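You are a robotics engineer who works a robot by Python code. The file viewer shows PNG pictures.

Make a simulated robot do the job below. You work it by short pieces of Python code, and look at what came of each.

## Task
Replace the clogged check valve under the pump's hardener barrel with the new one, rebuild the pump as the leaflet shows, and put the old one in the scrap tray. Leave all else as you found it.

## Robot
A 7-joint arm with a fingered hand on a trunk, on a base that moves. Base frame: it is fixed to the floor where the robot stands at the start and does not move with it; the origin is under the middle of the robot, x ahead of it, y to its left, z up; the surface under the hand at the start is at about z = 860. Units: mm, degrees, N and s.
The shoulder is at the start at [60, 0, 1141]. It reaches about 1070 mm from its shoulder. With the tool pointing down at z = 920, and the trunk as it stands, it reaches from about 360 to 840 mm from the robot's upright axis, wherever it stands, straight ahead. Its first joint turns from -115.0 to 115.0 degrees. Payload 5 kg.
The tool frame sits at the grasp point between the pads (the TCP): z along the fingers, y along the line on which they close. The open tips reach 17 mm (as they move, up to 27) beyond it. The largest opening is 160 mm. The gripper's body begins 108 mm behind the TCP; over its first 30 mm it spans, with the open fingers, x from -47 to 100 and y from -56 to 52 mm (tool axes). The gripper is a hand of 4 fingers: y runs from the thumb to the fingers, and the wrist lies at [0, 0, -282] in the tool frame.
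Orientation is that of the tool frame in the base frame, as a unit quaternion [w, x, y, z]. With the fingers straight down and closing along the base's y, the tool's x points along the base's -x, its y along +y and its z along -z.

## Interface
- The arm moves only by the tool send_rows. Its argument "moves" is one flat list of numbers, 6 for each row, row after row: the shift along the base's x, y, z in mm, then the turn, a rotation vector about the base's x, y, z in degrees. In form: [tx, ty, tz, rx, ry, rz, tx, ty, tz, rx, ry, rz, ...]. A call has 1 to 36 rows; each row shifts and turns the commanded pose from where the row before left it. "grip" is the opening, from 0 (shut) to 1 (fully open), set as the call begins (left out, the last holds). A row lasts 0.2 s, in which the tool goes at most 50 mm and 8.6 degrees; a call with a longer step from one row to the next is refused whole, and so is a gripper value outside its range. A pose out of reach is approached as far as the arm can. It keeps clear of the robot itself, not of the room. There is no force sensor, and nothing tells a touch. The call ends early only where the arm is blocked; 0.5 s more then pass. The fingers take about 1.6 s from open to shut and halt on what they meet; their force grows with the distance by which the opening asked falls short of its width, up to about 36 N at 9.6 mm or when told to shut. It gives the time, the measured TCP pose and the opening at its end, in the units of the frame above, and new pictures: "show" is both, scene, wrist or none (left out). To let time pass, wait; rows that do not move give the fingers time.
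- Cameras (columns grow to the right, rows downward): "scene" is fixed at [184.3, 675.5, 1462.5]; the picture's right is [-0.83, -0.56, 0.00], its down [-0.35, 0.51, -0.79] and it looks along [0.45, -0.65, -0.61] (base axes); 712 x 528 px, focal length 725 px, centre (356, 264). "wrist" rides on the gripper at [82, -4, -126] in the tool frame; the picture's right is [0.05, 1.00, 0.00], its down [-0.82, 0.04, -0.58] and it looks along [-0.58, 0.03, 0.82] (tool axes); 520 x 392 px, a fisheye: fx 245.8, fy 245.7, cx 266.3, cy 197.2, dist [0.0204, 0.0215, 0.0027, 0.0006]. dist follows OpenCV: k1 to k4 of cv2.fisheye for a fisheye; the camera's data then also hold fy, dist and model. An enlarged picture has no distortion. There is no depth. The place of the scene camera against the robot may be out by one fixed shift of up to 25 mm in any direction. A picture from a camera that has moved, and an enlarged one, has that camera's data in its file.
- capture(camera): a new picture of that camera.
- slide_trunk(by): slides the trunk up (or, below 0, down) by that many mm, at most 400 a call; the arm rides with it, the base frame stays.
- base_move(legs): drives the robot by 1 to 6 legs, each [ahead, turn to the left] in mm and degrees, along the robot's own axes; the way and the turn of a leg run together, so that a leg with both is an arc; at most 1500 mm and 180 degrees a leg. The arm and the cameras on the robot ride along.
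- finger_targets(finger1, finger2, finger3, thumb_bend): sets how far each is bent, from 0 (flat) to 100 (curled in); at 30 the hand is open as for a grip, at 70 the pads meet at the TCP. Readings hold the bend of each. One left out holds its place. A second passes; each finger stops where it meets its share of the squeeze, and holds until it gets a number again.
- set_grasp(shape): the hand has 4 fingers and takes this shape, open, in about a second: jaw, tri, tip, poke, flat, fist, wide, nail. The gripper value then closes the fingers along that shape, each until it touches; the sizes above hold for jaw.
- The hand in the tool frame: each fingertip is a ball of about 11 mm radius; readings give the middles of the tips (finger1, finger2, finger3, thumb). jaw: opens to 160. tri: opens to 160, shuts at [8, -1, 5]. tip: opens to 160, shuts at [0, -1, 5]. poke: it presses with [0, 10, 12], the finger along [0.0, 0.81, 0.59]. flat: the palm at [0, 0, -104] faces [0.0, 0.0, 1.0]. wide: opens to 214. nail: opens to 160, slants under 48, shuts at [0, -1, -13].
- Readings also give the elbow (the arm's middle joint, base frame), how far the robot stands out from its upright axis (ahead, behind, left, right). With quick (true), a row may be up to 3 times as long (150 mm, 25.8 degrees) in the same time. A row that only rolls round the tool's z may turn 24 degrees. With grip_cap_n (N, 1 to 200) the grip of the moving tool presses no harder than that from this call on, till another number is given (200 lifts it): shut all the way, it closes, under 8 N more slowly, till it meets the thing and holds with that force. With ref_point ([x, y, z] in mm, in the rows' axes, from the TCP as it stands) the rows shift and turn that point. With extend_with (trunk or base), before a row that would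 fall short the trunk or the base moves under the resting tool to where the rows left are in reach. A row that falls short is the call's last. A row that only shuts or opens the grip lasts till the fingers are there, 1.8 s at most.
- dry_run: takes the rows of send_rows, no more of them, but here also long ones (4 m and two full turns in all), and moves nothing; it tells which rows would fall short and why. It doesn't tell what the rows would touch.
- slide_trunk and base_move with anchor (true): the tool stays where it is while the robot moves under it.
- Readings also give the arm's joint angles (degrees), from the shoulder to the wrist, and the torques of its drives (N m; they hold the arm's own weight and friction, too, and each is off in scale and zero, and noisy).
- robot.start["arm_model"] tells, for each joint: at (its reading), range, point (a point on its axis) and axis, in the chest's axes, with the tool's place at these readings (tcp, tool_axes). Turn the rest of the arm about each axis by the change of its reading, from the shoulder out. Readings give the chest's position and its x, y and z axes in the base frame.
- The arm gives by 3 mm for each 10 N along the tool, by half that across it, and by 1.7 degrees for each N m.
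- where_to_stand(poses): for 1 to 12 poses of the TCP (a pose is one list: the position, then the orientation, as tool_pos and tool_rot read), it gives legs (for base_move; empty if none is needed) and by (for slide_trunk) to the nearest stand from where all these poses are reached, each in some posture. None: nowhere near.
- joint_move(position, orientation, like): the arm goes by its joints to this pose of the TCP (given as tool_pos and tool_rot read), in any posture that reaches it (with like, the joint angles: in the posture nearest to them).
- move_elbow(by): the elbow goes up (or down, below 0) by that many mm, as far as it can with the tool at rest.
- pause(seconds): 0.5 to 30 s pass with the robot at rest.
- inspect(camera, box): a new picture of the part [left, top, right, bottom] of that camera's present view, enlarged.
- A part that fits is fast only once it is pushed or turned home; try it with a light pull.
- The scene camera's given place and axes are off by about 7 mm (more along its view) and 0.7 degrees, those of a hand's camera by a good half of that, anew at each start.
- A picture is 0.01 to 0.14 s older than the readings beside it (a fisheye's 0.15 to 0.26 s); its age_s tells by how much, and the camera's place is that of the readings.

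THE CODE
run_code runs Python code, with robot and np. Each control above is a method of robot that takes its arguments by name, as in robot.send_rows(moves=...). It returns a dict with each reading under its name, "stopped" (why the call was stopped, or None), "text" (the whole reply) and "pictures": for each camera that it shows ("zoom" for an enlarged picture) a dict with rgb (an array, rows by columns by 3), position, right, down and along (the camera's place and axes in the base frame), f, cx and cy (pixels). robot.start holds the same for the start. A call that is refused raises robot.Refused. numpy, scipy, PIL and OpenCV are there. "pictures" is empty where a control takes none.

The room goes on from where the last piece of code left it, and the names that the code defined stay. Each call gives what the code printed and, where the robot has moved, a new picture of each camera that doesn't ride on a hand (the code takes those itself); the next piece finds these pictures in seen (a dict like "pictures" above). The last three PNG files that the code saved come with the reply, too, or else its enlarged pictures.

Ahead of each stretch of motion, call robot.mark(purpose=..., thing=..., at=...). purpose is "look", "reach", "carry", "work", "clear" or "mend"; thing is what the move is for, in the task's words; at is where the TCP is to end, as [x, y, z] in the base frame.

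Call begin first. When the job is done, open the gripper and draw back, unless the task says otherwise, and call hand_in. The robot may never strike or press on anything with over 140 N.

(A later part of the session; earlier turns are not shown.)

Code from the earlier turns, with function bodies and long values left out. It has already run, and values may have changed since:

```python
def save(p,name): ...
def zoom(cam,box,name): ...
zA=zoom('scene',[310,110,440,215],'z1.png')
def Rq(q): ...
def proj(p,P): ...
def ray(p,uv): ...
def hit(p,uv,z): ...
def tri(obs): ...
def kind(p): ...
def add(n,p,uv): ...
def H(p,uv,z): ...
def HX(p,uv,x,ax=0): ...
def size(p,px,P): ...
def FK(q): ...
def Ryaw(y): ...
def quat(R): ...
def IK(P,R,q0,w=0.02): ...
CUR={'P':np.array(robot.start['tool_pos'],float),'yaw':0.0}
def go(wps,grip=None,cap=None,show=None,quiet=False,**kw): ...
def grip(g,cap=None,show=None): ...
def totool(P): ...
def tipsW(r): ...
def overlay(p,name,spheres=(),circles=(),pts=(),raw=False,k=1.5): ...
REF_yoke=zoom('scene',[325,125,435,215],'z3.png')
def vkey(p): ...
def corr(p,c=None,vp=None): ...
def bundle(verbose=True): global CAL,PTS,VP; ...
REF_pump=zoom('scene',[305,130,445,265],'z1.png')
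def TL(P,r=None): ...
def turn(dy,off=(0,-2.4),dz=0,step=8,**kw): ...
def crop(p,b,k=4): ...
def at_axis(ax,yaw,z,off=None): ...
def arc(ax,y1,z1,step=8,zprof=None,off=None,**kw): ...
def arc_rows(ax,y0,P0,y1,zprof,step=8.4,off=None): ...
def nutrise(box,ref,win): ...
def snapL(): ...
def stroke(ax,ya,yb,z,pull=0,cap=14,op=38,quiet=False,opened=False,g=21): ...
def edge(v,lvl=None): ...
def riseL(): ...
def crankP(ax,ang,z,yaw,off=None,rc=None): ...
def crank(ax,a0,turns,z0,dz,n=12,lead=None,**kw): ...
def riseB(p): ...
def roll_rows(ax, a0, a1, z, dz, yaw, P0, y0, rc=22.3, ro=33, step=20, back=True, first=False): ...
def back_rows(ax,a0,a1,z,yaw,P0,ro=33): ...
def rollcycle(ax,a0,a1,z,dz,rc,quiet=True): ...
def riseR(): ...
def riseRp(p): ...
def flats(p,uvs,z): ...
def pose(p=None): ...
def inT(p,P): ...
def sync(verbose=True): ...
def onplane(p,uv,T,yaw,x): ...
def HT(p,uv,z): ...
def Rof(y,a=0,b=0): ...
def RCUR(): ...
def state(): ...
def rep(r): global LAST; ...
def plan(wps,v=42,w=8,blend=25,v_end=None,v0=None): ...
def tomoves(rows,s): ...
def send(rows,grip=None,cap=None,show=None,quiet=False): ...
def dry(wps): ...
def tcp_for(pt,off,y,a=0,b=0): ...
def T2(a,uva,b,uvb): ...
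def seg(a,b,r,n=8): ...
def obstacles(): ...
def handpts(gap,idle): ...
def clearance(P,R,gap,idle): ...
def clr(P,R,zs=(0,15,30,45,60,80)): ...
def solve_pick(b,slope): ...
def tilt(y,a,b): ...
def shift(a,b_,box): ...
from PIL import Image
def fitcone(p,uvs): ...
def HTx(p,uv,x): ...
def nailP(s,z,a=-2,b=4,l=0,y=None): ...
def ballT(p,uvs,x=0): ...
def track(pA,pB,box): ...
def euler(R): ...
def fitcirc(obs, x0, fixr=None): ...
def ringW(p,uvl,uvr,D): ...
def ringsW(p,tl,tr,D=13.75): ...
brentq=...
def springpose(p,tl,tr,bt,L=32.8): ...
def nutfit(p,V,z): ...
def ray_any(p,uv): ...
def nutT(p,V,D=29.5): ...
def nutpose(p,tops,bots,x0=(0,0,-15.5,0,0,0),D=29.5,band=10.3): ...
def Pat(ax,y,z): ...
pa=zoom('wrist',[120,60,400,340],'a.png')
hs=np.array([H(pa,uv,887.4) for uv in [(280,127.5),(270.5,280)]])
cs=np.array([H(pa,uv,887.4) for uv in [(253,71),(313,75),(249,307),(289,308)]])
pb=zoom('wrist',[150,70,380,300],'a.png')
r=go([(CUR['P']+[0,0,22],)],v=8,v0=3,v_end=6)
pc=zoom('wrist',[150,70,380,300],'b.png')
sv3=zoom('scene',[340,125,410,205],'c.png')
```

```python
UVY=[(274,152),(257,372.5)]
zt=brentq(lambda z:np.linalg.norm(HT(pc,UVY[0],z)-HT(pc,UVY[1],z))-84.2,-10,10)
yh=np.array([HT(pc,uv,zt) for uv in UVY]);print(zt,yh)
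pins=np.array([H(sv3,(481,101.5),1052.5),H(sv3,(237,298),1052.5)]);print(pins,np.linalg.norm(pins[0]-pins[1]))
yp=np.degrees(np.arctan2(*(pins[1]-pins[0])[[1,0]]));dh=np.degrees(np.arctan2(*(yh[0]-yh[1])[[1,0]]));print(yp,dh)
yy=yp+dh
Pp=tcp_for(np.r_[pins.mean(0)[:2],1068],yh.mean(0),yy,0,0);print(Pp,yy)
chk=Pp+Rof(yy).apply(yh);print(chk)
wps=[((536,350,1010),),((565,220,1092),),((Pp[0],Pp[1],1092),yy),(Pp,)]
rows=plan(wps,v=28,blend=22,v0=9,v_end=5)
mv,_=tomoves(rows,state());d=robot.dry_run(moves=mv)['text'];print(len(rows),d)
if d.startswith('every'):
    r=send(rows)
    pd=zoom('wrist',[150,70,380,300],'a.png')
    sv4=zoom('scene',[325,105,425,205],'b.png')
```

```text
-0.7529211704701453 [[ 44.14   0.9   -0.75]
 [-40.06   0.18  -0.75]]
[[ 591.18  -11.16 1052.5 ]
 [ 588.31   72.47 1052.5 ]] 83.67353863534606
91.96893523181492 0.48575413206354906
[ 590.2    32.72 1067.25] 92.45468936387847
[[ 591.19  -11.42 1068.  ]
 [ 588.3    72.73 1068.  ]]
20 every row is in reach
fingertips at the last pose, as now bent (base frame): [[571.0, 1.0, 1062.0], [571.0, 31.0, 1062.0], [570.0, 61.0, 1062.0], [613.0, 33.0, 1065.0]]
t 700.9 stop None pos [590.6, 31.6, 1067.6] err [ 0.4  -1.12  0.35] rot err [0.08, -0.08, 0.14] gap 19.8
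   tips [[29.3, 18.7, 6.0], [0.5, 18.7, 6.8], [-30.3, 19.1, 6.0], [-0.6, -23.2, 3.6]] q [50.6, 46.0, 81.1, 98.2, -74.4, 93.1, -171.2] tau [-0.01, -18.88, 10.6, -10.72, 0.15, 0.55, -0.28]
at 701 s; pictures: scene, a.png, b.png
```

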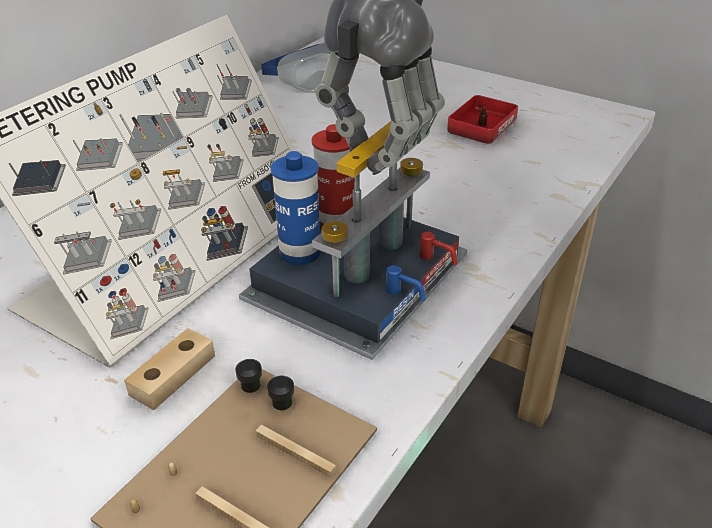

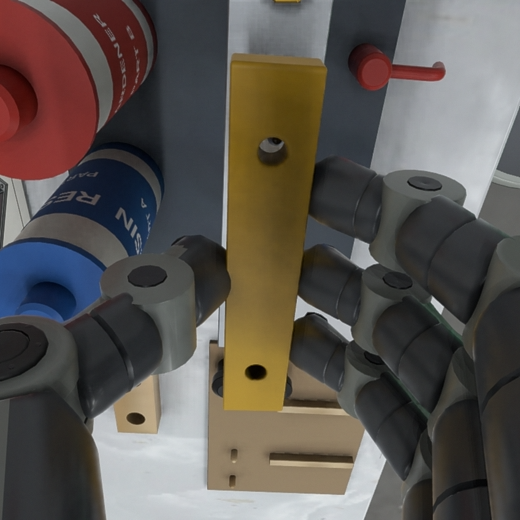

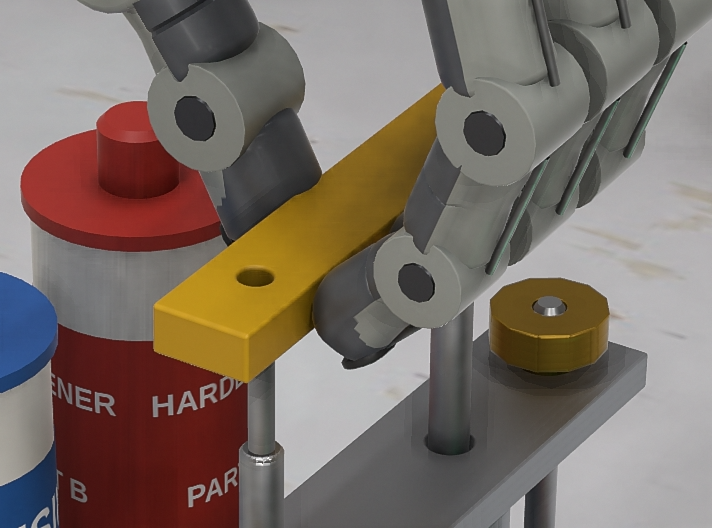

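```python
pz=zoom('wrist',[252,112,292,152],'a.png')
hL_,e1=T2(pd,(255.5,372.5),sv4,(255.5,277));print('left hole',hL_,e1,'pin',pins[1],hL_-pins[1],pose(pd)[0])
print(pose(pd)[0]+pose(pd)[1].apply(HT(pd,(272,151.5),zt)))
```

```text
left hole [ 589.12   71.59 1067.8 ] [0.9, 0.9] pin [ 588.31   72.47 1052.5 ] [ 0.82 -0.87 15.3 ] [ 589.78   30.76 1067.28]
[ 591.44  -13.46 1068.17]
at 701 s; pictures: a.png
```

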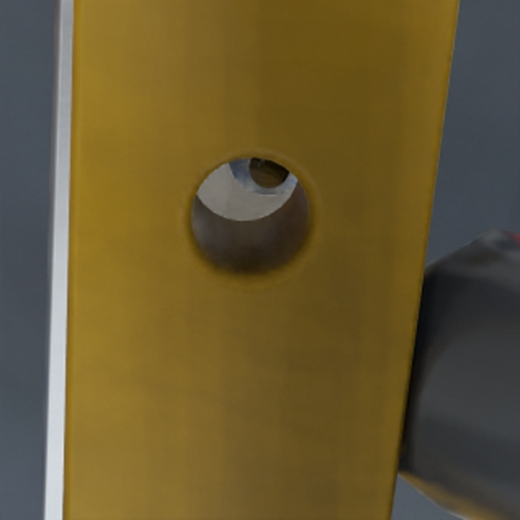

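```python
T,R=pose(pz)
dR=R.apply(HT(pz,(269,172),14.8)-HT(pz,(251,217),zt));print('right pin - hole',dR)
dL=pins[1]-hL_;print(dL)
dx=(dR[:2]+dL[:2])/2;print(dx)
dyaw=np.degrees((dR[0]-dL[0])/84);print(dyaw)
P1=CUR['P']+[dx[0],dx[1],0]
r=go([(P1+[0,0,-1.5],CUR['yaw']+dyaw),(P1+[0,0,-17],)],v=2.5,v0=1.8,v_end=2.5,blend=1)
pe=zoom('wrist',[150,70,380,300],'a.png');print(track(pd,pe,(235,55,320,125)))
sv4=zoom('scene',[325,105,425,205],'b.png')
```

```text
right pin - hole [ -1.89   1.87 -15.55]
[ -0.82   0.87 -15.3 ]
[-1.36  1.37]
-0.7343094964743929
t 702.8 stop None pos [589.1, 34.3, 1050.4] err [0.26 0.21 0.15] rot err [-0.08, 0.08, -0.1] gap 19.8
   tips [[29.3, 18.7, 6.0], [0.5, 18.7, 6.8], [-30.3, 19.1, 6.0], [-0.6, -23.2, 3.6]] q [50.0, 47.0, 80.1, 99.7, -74.7, 90.9, -168.1] tau [-0.73, -18.87, 11.14, -10.28, 0.15, 0.29, -0.13]
(np.float32(0.66), np.float32(0.01), 0.98)
at 703 s; pictures: scene, a.png, b.png
```

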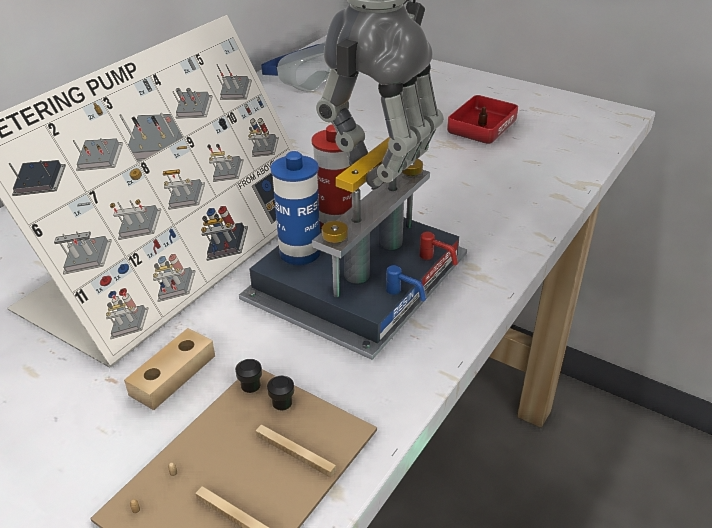

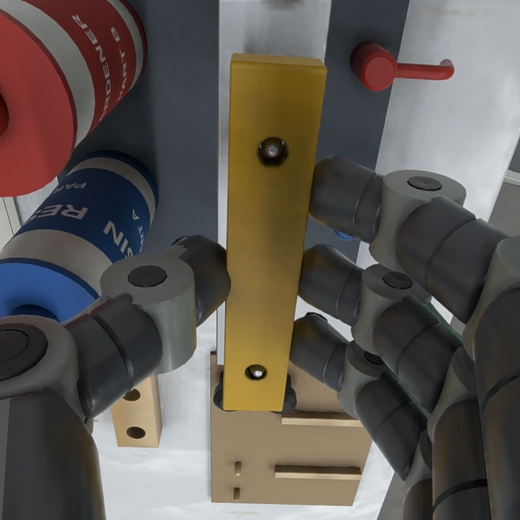

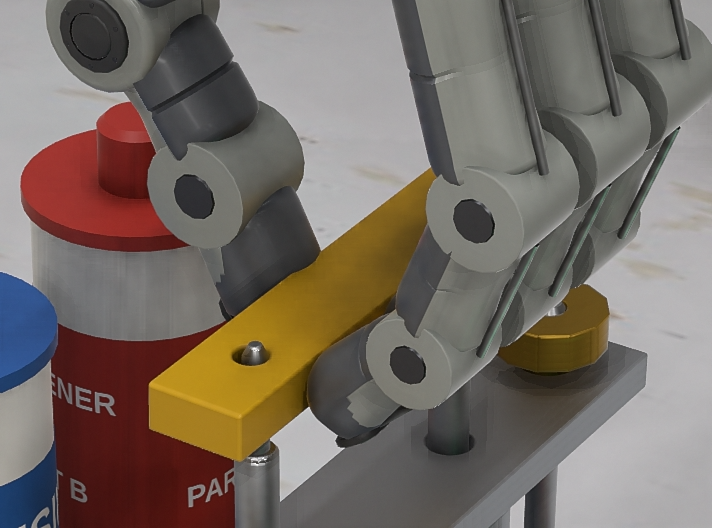

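```python
r=go([(np.r_[CUR['P'][:2]+[-0.1,-0.5],1037.0],)],v=3,v0=2.5,v_end=1.3)
pe=zoom('wrist',[150,70,380,300],'c.png');print(track(pd,pe,(235,55,320,125)))
robot.mark(purpose='clear',thing='yoke',at=[589,34,1100])
r=grip(40)
sync()
r=go([(CUR['P']+[0,0,35],)],v=16,v0=5,v_end=14,quiet=True)
robot.mark(purpose='reach',thing='right black knob',at=[600,270,891.6])
r=go([((589,40,1102),88),((600,265,1075),25),((600,268,1000),0),((600,268,975),)],v=38,w=8.4,blend=25,v0=16,v_end=12)
r=robot.set_grasp(shape='tip');rep(r)
r=go([((600,268,925),)],grip=46,cap=200,v=5.5,v0=5.5,v_end=4)
pa=zoom('wrist',[175,70,365,270],'a.png')
sv3=zoom('scene',[310,125,450,260],'b.png')
```

```text
t 704.3 stop None pos [589.4, 34.3, 1037.1] err [0.66 0.71 0.1 ] rot err [-0.0, -0.0, -0.1] gap 19.7
   tips [[29.3, 18.7, 6.0], [0.5, 18.7, 6.8], [-30.3, 19.1, 6.0], [-0.6, -23.2, 3.6]] q [50.1, 48.4, 80.1, 100.6, -76.1, 90.1, -166.8] tau [-0.23, -18.81, 11.16, -9.24, 0.23, 0.27, -0.17]
(np.float32(-0.36), np.float32(-0.13), 0.927)
t 705.4 stop None pos [589.2, 34.4, 1037.1] err [0.46 0.81 0.1 ] rot err [-0.0, -0.0, -0.1] gap 39.4
   tips [[29.8, 30.2, 6.8], [0.2, 29.6, 6.1], [-30.5, 30.7, 6.4], [-0.1, -31.9, 4.1]] q [50.1, 48.4, 80.1, 100.6, -76.1, 90.1, -166.8] tau [-0.01, -18.59, 10.47, -9.15, 0.23, 0.34, -0.3]
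sync [ 0.16 -0.8   1.1 ]
t 709.9 stop None pos [597.8, 270.1, 973.2] err [-2.2  2.1 -1.8] rot err [-0.11, 0.11, 0.0] gap 39.4
   tips [[30.2, 30.8, 6.8], [0.2, 29.6, 6.1], [-30.4, 30.9, 6.0], [-0.1, -31.9, 4.1]] q [13.2, 52.3, 63.5, 88.6, -72.9, 83.4, -55.2] tau [0.39, -24.85, 11.19, -8.82, 0.32, 0.28, -0.33]
t 710.8 stop None pos [597.8, 270.0, 973.7] err [-2.2  2.  -1.3] rot err [-0.11, 0.0, 0.0] gap 160.0
   tips [[30.0, 115.3, -7.6], [0.6, 90.0, 7.6], [-29.6, 120.0, -11.0], [0.0, -90.5, 5.2]] q [13.2, 52.3, 63.6, 88.7, -72.9, 83.4, -55.2] tau [-0.35, -23.44, 10.44, -9.19, 0.27, 0.39, -0.3]
t 713.3 stop None pos [600.3, 268.6, 925.4] err [0.3 0.6 0.4] rot err [-0.11, 0.0, 0.0] gap 46.3
   tips [[30.3, 119.5, -10.6], [-0.2, 30.9, 6.2], [-30.4, 124.7, -14.7], [0.2, -38.5, 3.7]] q [12.6, 56.3, 61.7, 90.1, -75.3, 78.9, -51.6] tau [-0.3, -24.35, 10.66, -8.97, 0.27, 0.27, -0.12]
at 713 s; pictures: scene, c.png, a.png, b.png
```

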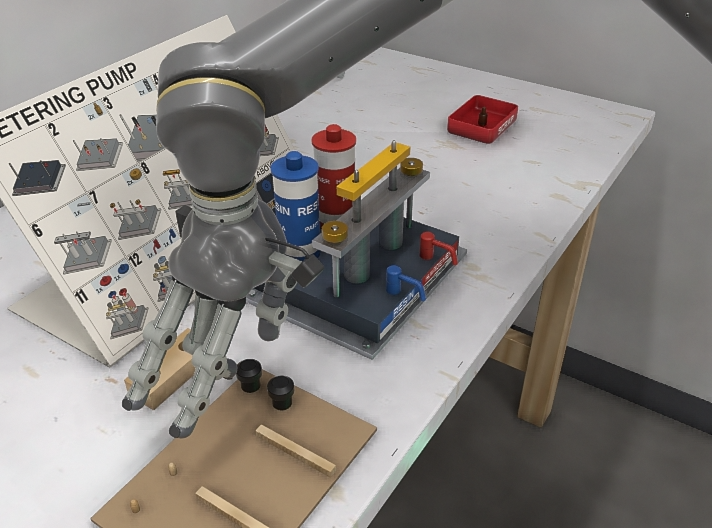

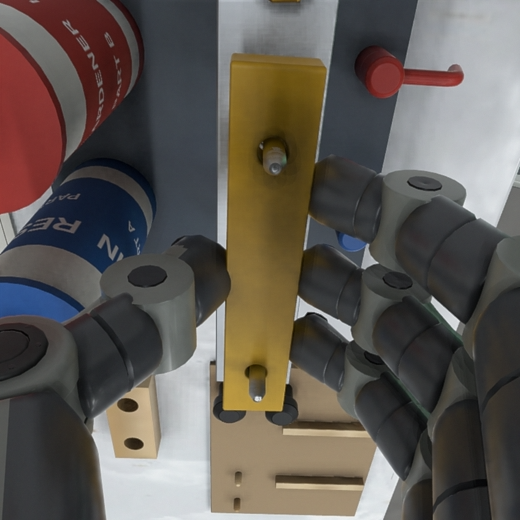

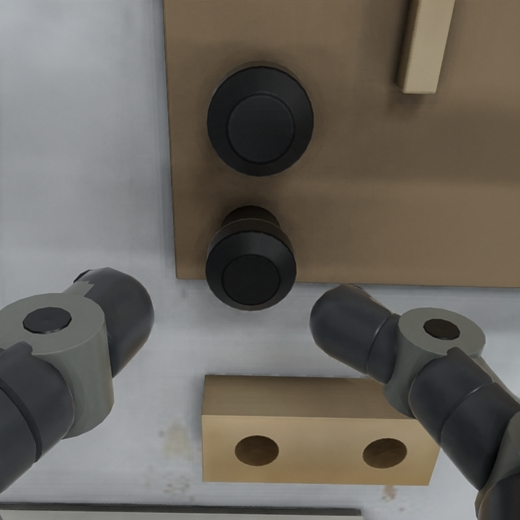

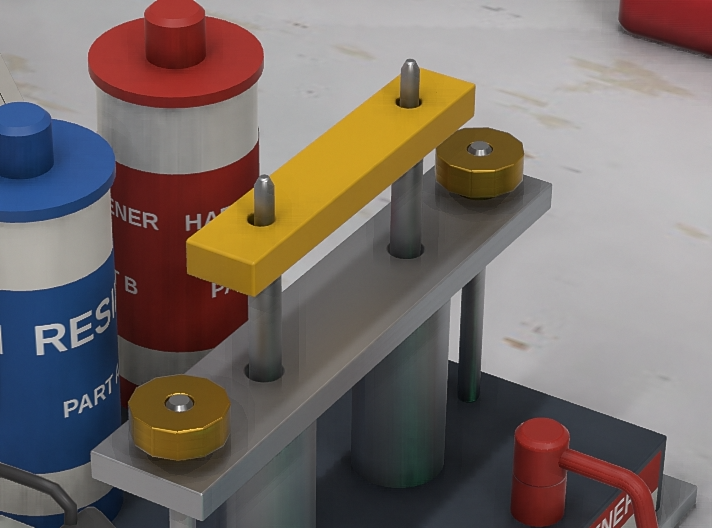

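```python
sk=zoom('scene',[225,350,305,420],'a.png')
def same(ref,name,k=1):
    # same view as a reference zoom: find its box from the camera data
    q=robot.capture(camera='scene')['pictures']['scene']
    c0=proj(q,ref['position']+500*ray(ref,(-0.5,-0.5)))[0];c1=proj(q,ref['position']+500*ray(ref,(711.5,527.5)))[0]
    return c0,c1
print(same(REF_yoke,''),same(REF_pump,''),same(zA,''))
save(REF_yoke,'b.png')
```

```text
(array([319.23, 124.91]), array([440.57, 214.91])) (array([283.85, 129.88]), array([465.86, 264.86])) (array([304.1 , 109.91]), array([445.66, 214.9 ]))
at 713 s; pictures: a.png, b.png
```

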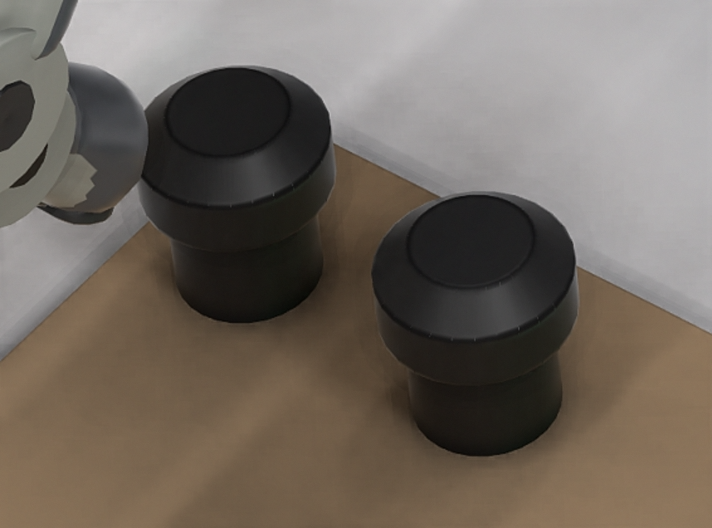

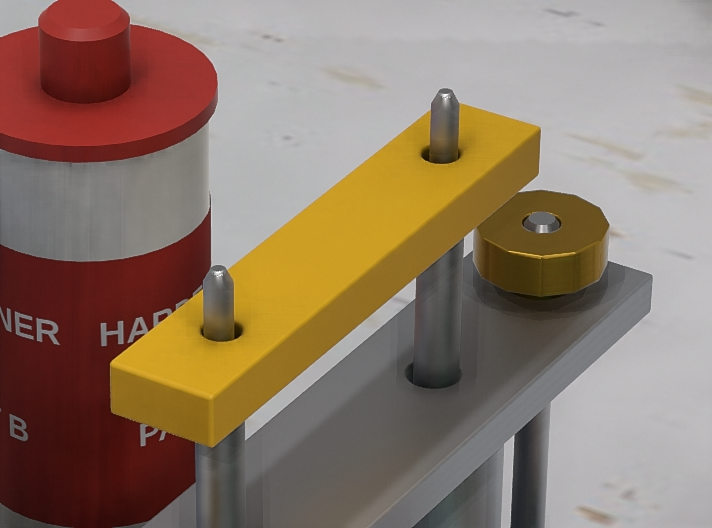

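```python
k1,e1=T2(pa,(251.5,279.5),sk,(228,112));k2,e2=T2(pa,(260.5,129),sk,(471,241));print(k1,e1,k2,e2,pose(pa)[0],CUR['P'])
zc=brentq(lambda z:np.linalg.norm(H(sk,(373,272),z)[:2]-H(sk,(577,262),z)[:2])-30,700,1000)
for z in (890,893,896): print(z,H(sk,(475,268),z),np.linalg.norm(H(sk,(373,272),z)[:2]-H(sk,(577,262),z)[:2]))
print([H(sk,(478,y),z) for y,z in [(342,894),(342,892),(385,886),(385,884),(456,866.8)]])
pn=zoom('scene',[320,125,440,215],'a.png')
Image.fromarray(np.hstack([REF_yoke['rgb'],pn['rgb']]).astype(np.uint8)).save('b.png')
kc=k1+(CUR['P']-pose(pa)[0])*0.5
Pg=tcp_for([kc[0],kc[1],886.6],[0,0.8,5.2],0,-1,0);print(Pg)
```

```text
[598.88 269.95 900.69] [0.5, 0.5] [554.46 269.44 899.69] [0.7, 0.7] [601.5  268.93 924.32] [600. 268. 925.]
890 [556.23 266.3  890.  ] 29.107079715872526
893 [554.3  268.35 893.  ] 28.956920116015503
896 [552.37 270.4  896.  ] 28.806760516158654
[array([544.48, 279.65, 894.  ]), array([545.74, 278.32, 892.  ]), array([544.42, 280.58, 886.  ]), array([545.66, 279.27, 884.  ]), array([547.84, 278.46, 866.8 ])]
[598.14 268.6  891.79]
at 713 s; pictures: a.png, b.png
```

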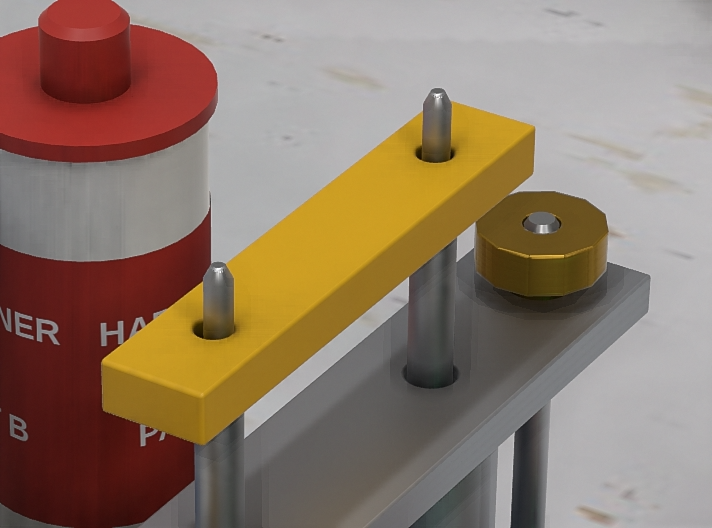

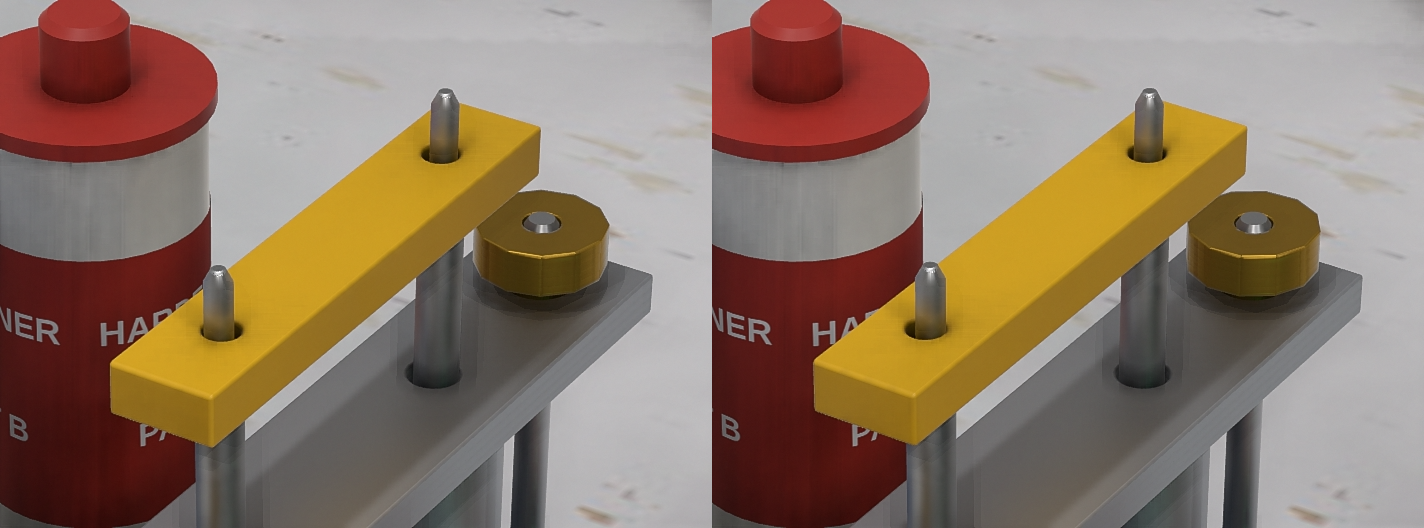

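```python
Pg=tcp_for([kc[0],kc[1],887.8],[0,0.8,5.2],0,-2,0);print(Pg)
r=go([(Pg+[0,0,16],0,-2),(Pg,)],v=9,v0=6,v_end=3,blend=4)
pa=zoom('wrist',[185,130,345,290],'a.png')
```

```text
[598.14 268.51 892.97]
t 714.8 stop None pos [597.9, 268.1, 893.3] err [-0.24 -0.41  0.33] rot err [-0.05, 0.11, 0.12] gap 46.3
   tips [[30.1, 122.7, -13.5], [-0.2, 33.2, 5.0], [-30.1, 123.8, -14.8], [0.2, -35.8, 3.7]] q [13.8, 58.8, 61.0, 92.2, -75.6, 73.7, -49.0] tau [-0.41, -25.1, 11.56, -7.79, 0.22, 0.18, -0.14]
at 715 s; pictures: scene, a.png
```

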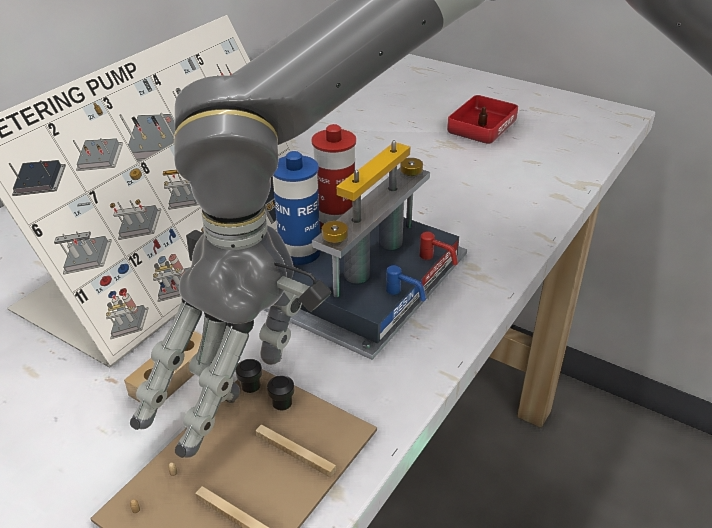

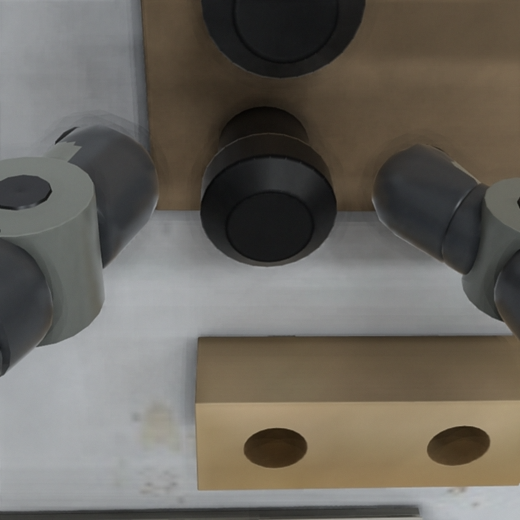

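```python
X,e1=T2(pa,(270,226),sk,(228,112));c=inT(pa,X);print(X,e1,c,inT(pa,H(pa,(270,226),900.2)),inT(pa,ringW(pa,(201,209),(337,209),29.0)))
d=RCUR().apply([c[0],c[1]-0.4-0.9,0]);d[2]=0;print(d)
r=send(np.array([np.r_[d,0]]+[np.zeros(4)]*4),grip=15,cap=20)
pb=zoom('wrist',[185,130,345,290],'a.png')
robot.mark(purpose='carry',thing='right black knob',at=[590.5,-11,1065])
r=go([(CUR['P']+[0,0,20],)],v=7,v0=3,v_end=5)
pc=zoom('wrist',[185,130,345,290],'b.png');print(track(pb,pc,(220,150,320,270)))
sk2=zoom('scene',[215,335,295,405],'c.png')
```

```text
[598.16 270.07 900.7 ] [0.1, 0.1] [-0.72  1.48 -6.7 ] [-1.03  1.5  -6.19] [-2.4   1.44  1.74]
[0.72 0.18 0.  ]
t 716.9 stop None pos [598.9, 270.3, 892.5] err [ 0.05  1.61 -0.47] rot err [-0.05, 0.11, 0.12] gap 24.9
   tips [[29.6, 98.0, 3.4], [0.2, 21.0, 6.1], [-30.1, 95.8, 3.7], [0.0, -24.5, 3.1]] q [13.7, 58.8, 60.9, 92.0, -75.5, 73.8, -49.0] tau [-0.34, -25.27, 11.67, -8.05, 0.28, 0.21, -0.34]
t 718.1 stop None pos [597.5, 268.3, 912.7] err [-1.35 -0.39 -0.27] rot err [-0.05, 0.11, 0.12] gap 24.9
   tips [[30.1, 94.5, 5.5], [0.2, 21.0, 6.1], [-29.2, 96.0, 5.0], [0.0, -24.5, 3.1]] q [14.4, 57.4, 62.6, 91.7, -75.1, 76.1, -50.4] tau [-0.09, -24.06, 11.51, -9.2, 0.29, 0.31, -0.22]
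(np.float32(-0.07), np.float32(0.16), 0.986)
at 718 s; pictures: scene, a.png, b.png, c.png
```

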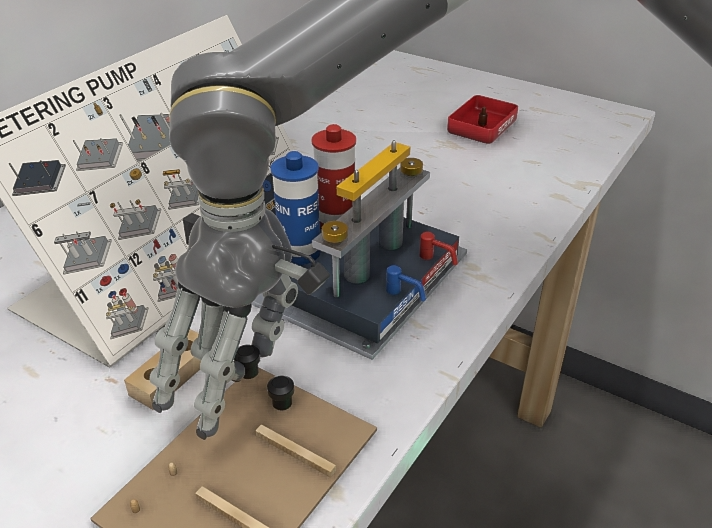

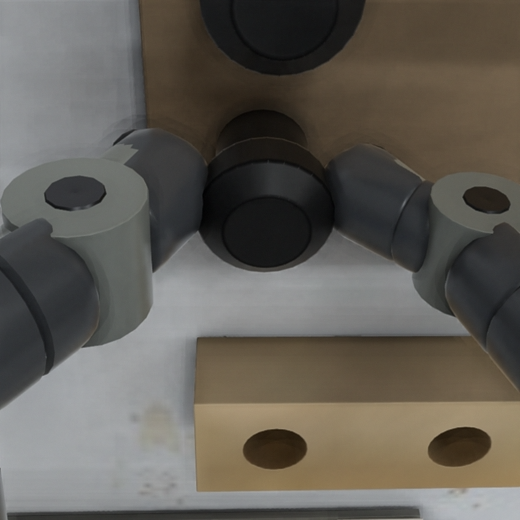

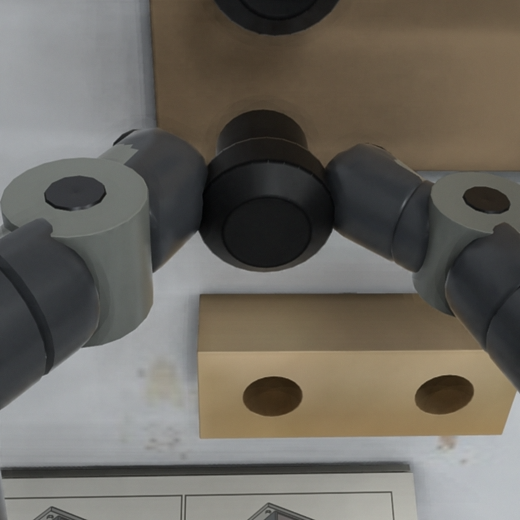

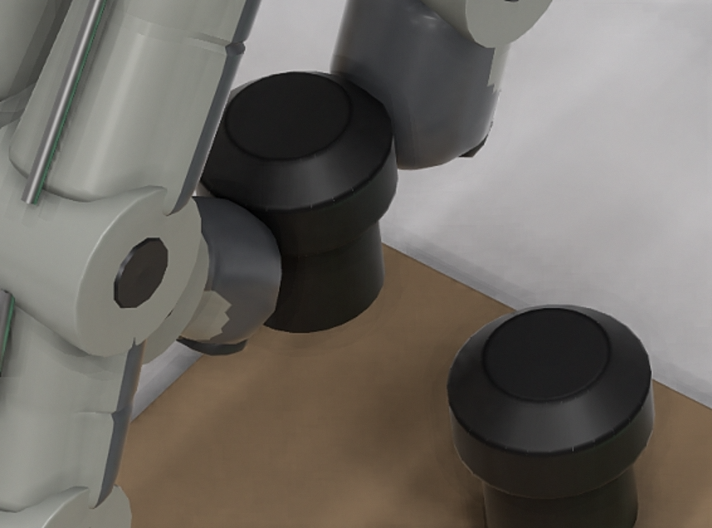

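```python
X,e1=T2(pc,(267,231),sk2,(287,115));kt=inT(pc,X);print(X,e1,kt)
cb,e2=fitcirc([(pc,[(218,143),(225,124),(243,113),(263,110),(285,114),(300,127),(306,145)]),(sk2,[(265,325),(300,333),(335,329),(365,312),(383,285)])],[598,270,887,11]);print(cb,e2,inT(pc,cb[:3]))
KB=inT(pc,cb[:3])
pins=np.array([H(pn,(437,91.5),1052.5),H(pn,(219,265.5),1052.5)]);print(pins)
Pp=tcp_for(np.r_[pins[0][:2],1058.5],KB,0,-2,0);print(Pp)
wps=[((597,262,1010),),((593,170,1112),),((Pp[0],Pp[1],1112),),(Pp,)]
rows=plan(wps,v=30,blend=22,v0=9,v_end=5)
mv,_=tomoves(rows,state());d=robot.dry_run(moves=mv)['text'];print(len(rows),d)
if d.startswith('every'):
    r=send(rows)
    pd=zoom('wrist',[215,120,315,250],'a.png')
    sv4=zoom('scene',[368,105,418,165],'b.png')
```

```text
[599.17 269.59 922.25] [0.2, 0.2] [ 0.03  0.82 -8.96]
[599.51 269.71 888.09  10.31] 1.0286174048437715 [-0.42 -0.3  25.18]
[[ 591.03  -10.61 1052.5 ]
 [ 588.48   72.85 1052.5 ]]
[ 590.6   -11.19 1083.67]
19 every row is in reach
fingertips at the last pose, as now bent (base frame): [[560.0, 83.0, 1082.0], [590.0, 10.0, 1079.0], [620.0, 84.0, 1082.0], [590.0, -35.0, 1080.0]]
t 722.3 stop None pos [590.0, -11.7, 1084.1] err [-0.6  -0.51  0.43] rot err [-0.05, 0.11, 0.12] gap 24.9
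   tips [[30.1, 94.5, 5.5], [0.2, 21.0, 6.1], [-29.2, 96.0, 5.0], [0.0, -24.5, 3.1]] q [55.1, 40.4, 76.9, 97.0, -65.2, 89.8, -87.7] tau [-0.05, -18.2, 10.03, -10.45, 0.33, 0.35, -0.3]
at 722 s; pictures: scene, a.png, b.png
```

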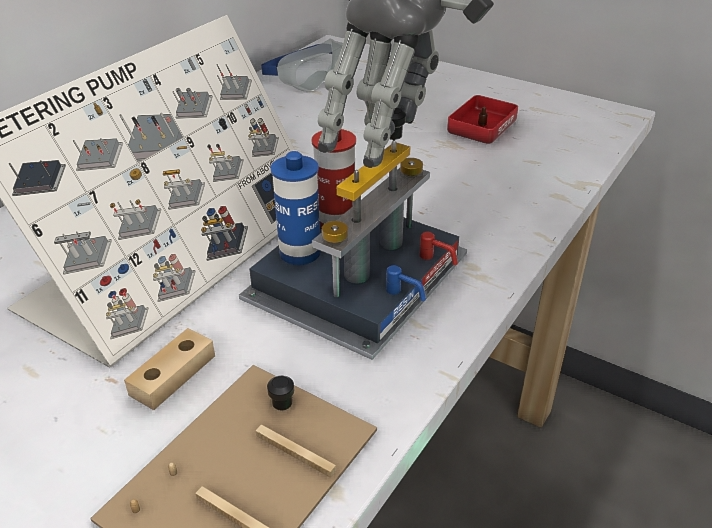

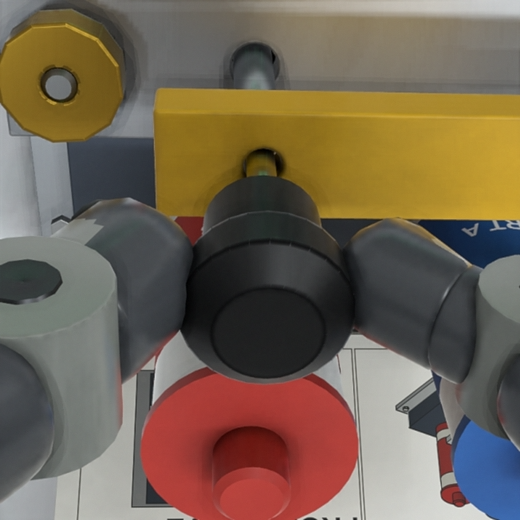

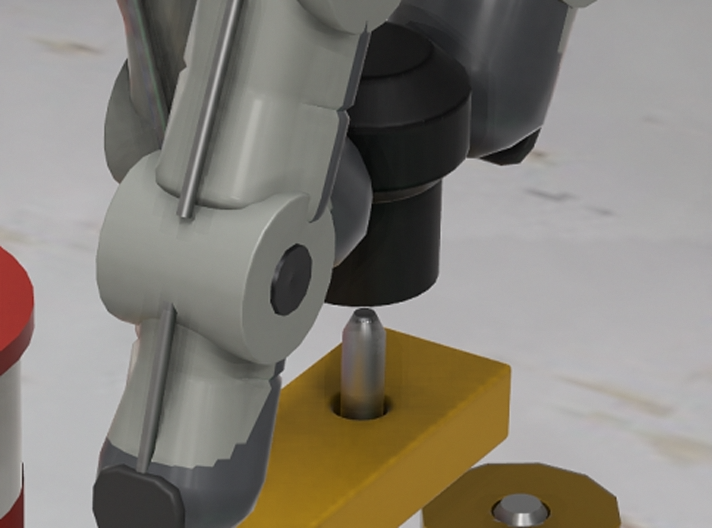

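```python
cb,e2=fitcirc([(pd,[(204,218),(213,196),(235,181),(261,175),(290,181),(311,198),(320,220)]),(sv4,[(330,303),(362,306),(400,302),(427,291),(438,276)])],[590,-11,1058,11]);print(cb,e2)
pb_,e1=T2(pd,(261,166),sv4,(362.5,408));print('pin base',pb_,e1,'tip by scene',H(sv4,(364.5,313),pb_[2]+14),pose(pd)[0],pose(pd)[0]+pose(pd)[1].apply(KB))
overlay(pd,'a.png',circles=[(cb[:3],cb[3]),(pb_,3.4)]);overlay(sv4,'b.png',circles=[(cb[:3],cb[3]),(pb_,3.4)])
```

```text
[ 592.99  -11.08 1058.38   10.57] 1.044681373107938
pin base [ 591.18  -10.55 1038.07] [0.5, 0.5] tip by scene [ 591.31  -11.45 1052.07] [ 591.62  -11.7  1084.84] [ 591.92  -11.14 1059.67]
at 722 s; pictures: a.png, b.png
```

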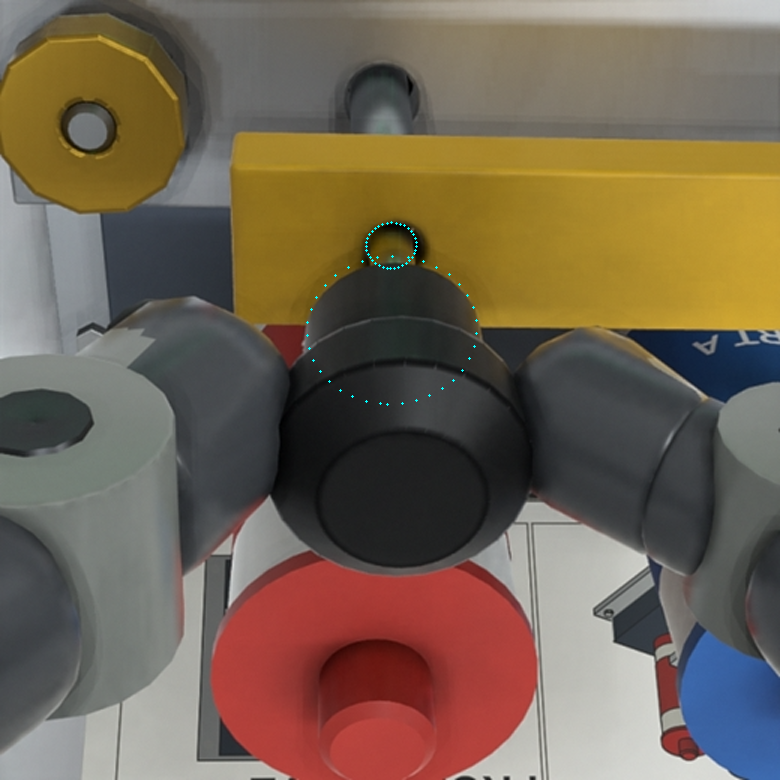

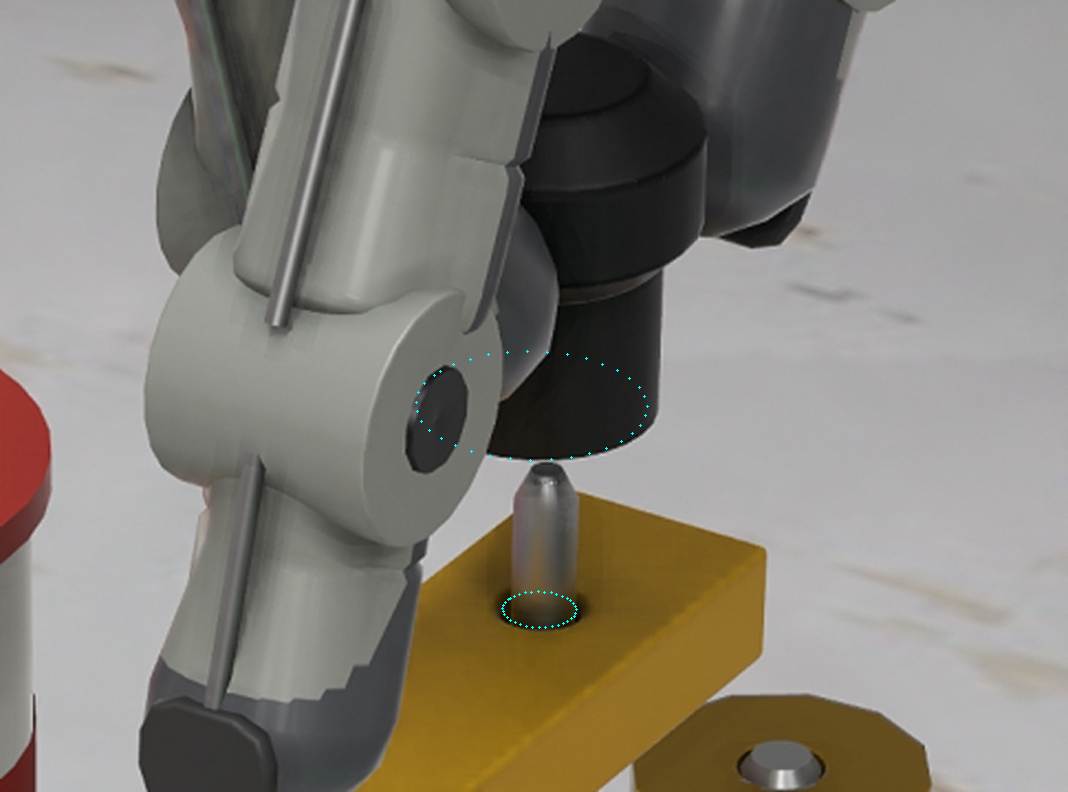

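```python
pq=zoom('wrist',[185,130,345,290],'c.png')
P1=CUR['P']+[-1.1,0.2,0]
r=go([(P1+[0,0,-2],),(P1+[0,0,-21.2],)],v=3,v0=2,v_end=1.3,blend=1)
pe=zoom('wrist',[185,130,345,290],'a.png');print(track(pq,pe,(220,150,320,270)))
sv4=zoom('scene',[368,105,418,165],'b.png')
```

```text
t 724.2 stop None pos [588.3, -11.9, 1065.2] err [-1.2  -0.91  2.73] rot err [-0.05, -0.0, 0.11] gap 24.9
   tips [[30.1, 94.5, 5.5], [0.2, 21.0, 6.1], [-29.2, 96.0, 5.0], [0.0, -24.5, 3.1]] q [54.9, 41.4, 76.0, 98.9, -65.4, 87.0, -85.6] tau [-0.06, -16.36, 8.38, -9.12, 0.18, 0.34, -0.21]
(np.float32(0.1), np.float32(0.17), 0.745)
at 724 s; pictures: scene, c.png, a.png, b.png
```

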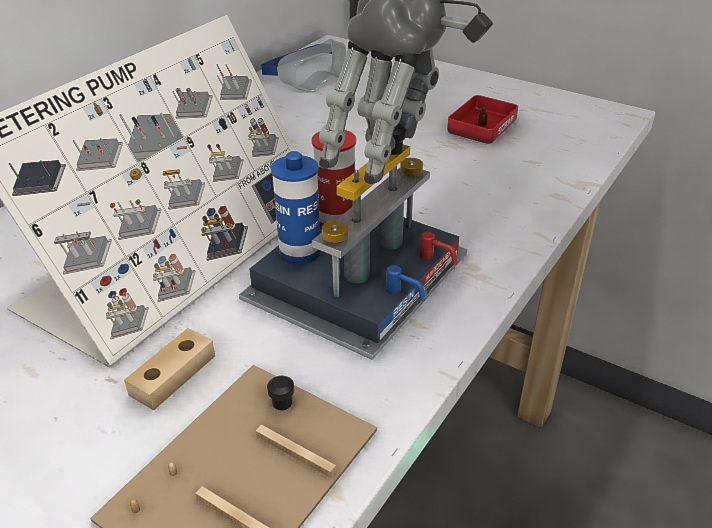

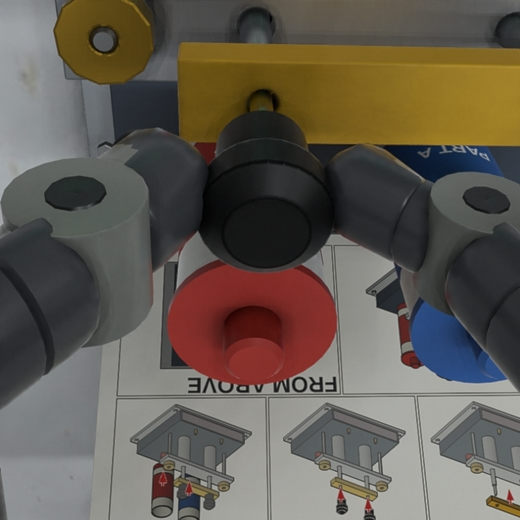

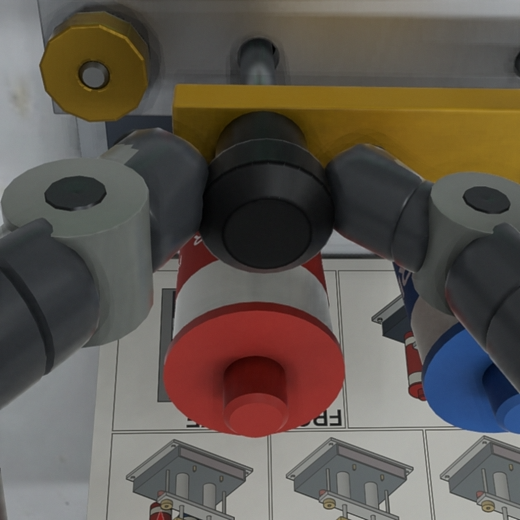

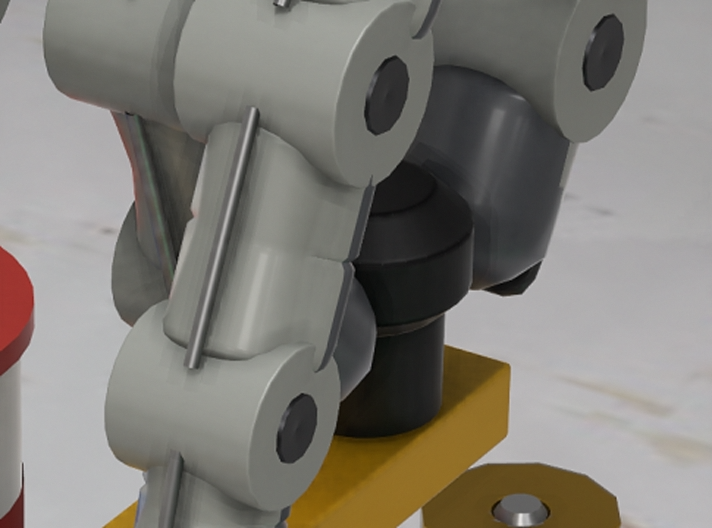

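```python
robot.mark(purpose='clear',thing='right black knob',at=[590,-11,1110])
r=grip(45)
sync()
r=go([(CUR['P']+[0,0,28],)],v=14,v0=5,v_end=12,quiet=True)
robot.mark(purpose='reach',thing='left black knob',at=[554.4,268.5,893])
Pg=tcp_for([554.3,269.0,887.6],[0,0.8,5.2],0,-2,0);print(Pg)
r=go([((586,-5,1115),),((558,215,1100),),(Pg+[0,0,110],),(Pg+[0,0,25],),(Pg,)],v=36,blend=25,v0=15,v_end=3)
pa=zoom('wrist',[185,130,345,290],'a.png')
sv3=zoom('scene',[305,110,445,215],'b.png')
```

```text
t 725.7 stop None pos [589.1, -10.9, 1063.8] err [-0.4   0.09  1.33] rot err [-0.05, -0.0, 0.11] gap 46.6
   tips [[29.8, 122.7, -14.2], [0.0, 33.3, 6.1], [-30.1, 125.4, -15.2], [0.5, -34.7, 4.3]] q [54.9, 41.4, 75.9, 98.9, -65.4, 86.9, -85.5] tau [-1.0, -17.95, 9.18, -10.85, 0.36, 0.36, -0.22]
sync [-0.45  0.52  0.38]
[554.3  268.02 892.77]
t 730.8 stop None pos [554.2, 270.5, 892.8] err [-0.1   2.48  0.03] rot err [-0.17, 0.11, 0.12] gap 46.6
   tips [[29.4, 124.0, -15.0], [0.0, 33.3, 6.1], [-30.9, 123.8, -13.7], [0.5, -34.7, 4.3]] q [15.5, 55.2, 61.9, 100.7, -74.2, 69.6, -42.6] tau [-0.18, -23.07, 11.34, -8.0, 0.18, 0.08, -0.18]
at 731 s; pictures: scene, a.png, b.png
```

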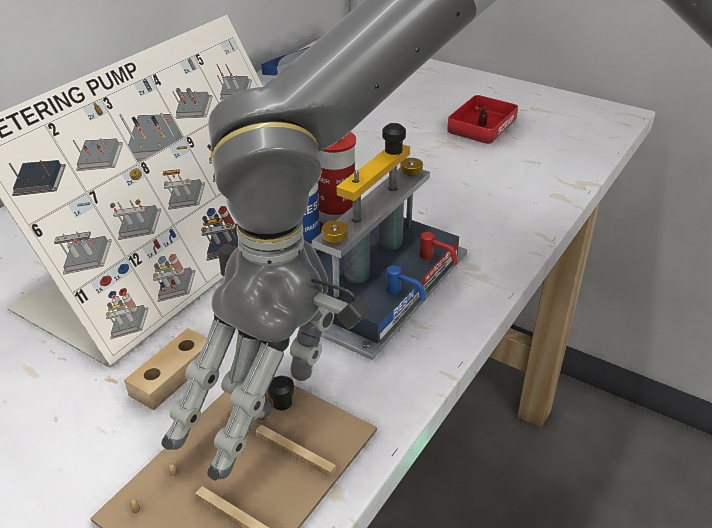

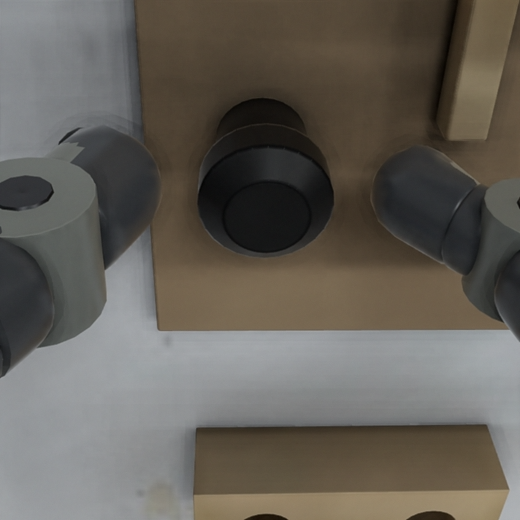

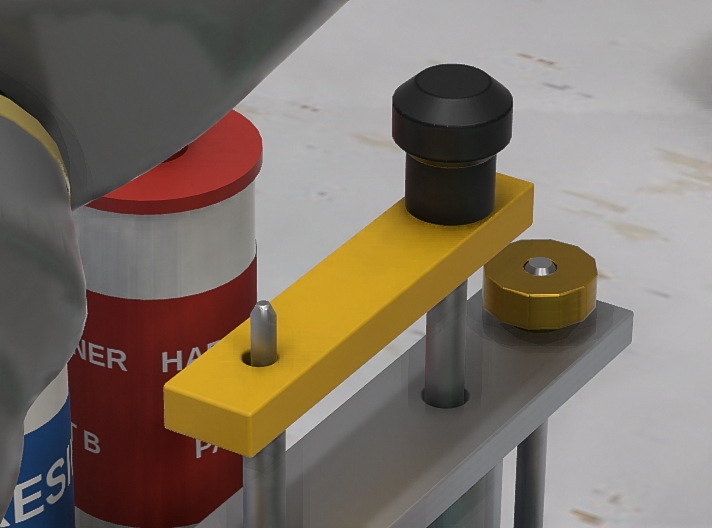

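```python
X,e1=T2(pa,(266,216),sk,(471,241));c=inT(pa,X);print(X,e1,c,inT(pa,HT(pa,(266,216),-7.5)*0+H(pa,(266,216),900.3)),HT(pa,(266,216),-7.5))
c=HT(pa,(266,216),-7.5)
d=RCUR().apply([c[0],c[1]-1.0,0]);d[2]=0;print(d)
r=send(np.array([np.r_[d,0]]+[np.zeros(4)]*4),grip=15,cap=20)
pb=zoom('wrist',[185,130,345,290],'a.png')
robot.mark(purpose='carry',thing='left black knob',at=[588.3,73,1065])
r=go([(CUR['P']+[0,0,20],)],v=7,v0=3,v_end=7)
pc=zoom('wrist',[185,130,345,290],'b.png');tr=track(pb,pc,(220,150,320,270));print(tr)
pinL=H(sv3,(264,303.5),1052.3);print(pinL)
if abs(tr[0])<3 and abs(tr[1])<3:
    Pp=tcp_for(np.r_[pinL[:2],1058.5],KB,0,-2,0)+[-0.5,0,0];print(Pp)
    wps=[((556,262,1010),),((580,170,1112),),((Pp[0],Pp[1],1112),),(Pp,)]
    r=go(wps,v=30,blend=22,v0=9,v_end=5)
    pd=zoom('wrist',[215,120,315,250],'a.png')
    sv4=zoom('scene',[331,133,381,193],'c.png')
```

```text
[553.55 268.9  898.77] [0.6, 0.6] [-0.16  0.59 -5.07] [ 1.72  0.53 -6.59] [ 2.37  0.49 -7.5 ]
[-2.37 -0.51  0.  ]
t 732.3 stop None pos [551.1, 268.3, 893.0] err [-0.83  0.79  0.23] rot err [-0.17, 0.11, 0.12] gap 24.6
   tips [[29.9, 107.0, -2.0], [-0.4, 21.3, 5.2], [-29.3, 107.4, -0.4], [0.6, -23.8, 2.5]] q [15.7, 55.2, 61.9, 101.1, -74.2, 69.3, -42.3] tau [-0.53, -22.88, 11.21, -8.03, 0.23, 0.21, -0.26]
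t 733.6 stop None pos [551.6, 268.0, 911.4] err [-0.33  0.49 -1.37] rot err [0.06, 0.11, 0.12] gap 24.7
   tips [[29.0, 96.8, 3.9], [-0.4, 21.3, 5.2], [-30.0, 94.5, 3.8], [0.6, -23.8, 2.5]] q [16.7, 53.9, 63.9, 100.9, -73.6, 71.5, -43.7] tau [-0.88, -22.24, 11.37, -8.65, 0.22, 0.27, -0.34]
(np.float32(0.21), np.float32(0.4), 0.961)
[ 588.5    72.73 1052.3 ]
[ 587.58   72.16 1083.67]
t 737.2 stop None pos [587.3, 72.7, 1084.6] err [-0.28  0.54  0.93] rot err [-0.05, -0.0, 0.11] gap 24.7
   tips [[29.0, 96.8, 3.9], [-0.4, 21.3, 5.2], [-30.0, 94.5, 3.8], [0.6, -23.8, 2.5]] q [45.7, 39.4, 75.8, 96.9, -63.9, 88.8, -78.9] tau [-0.42, -17.24, 9.29, -10.85, 0.22, 0.27, -0.26]
at 737 s; pictures: scene, b.png, a.png, c.png
```

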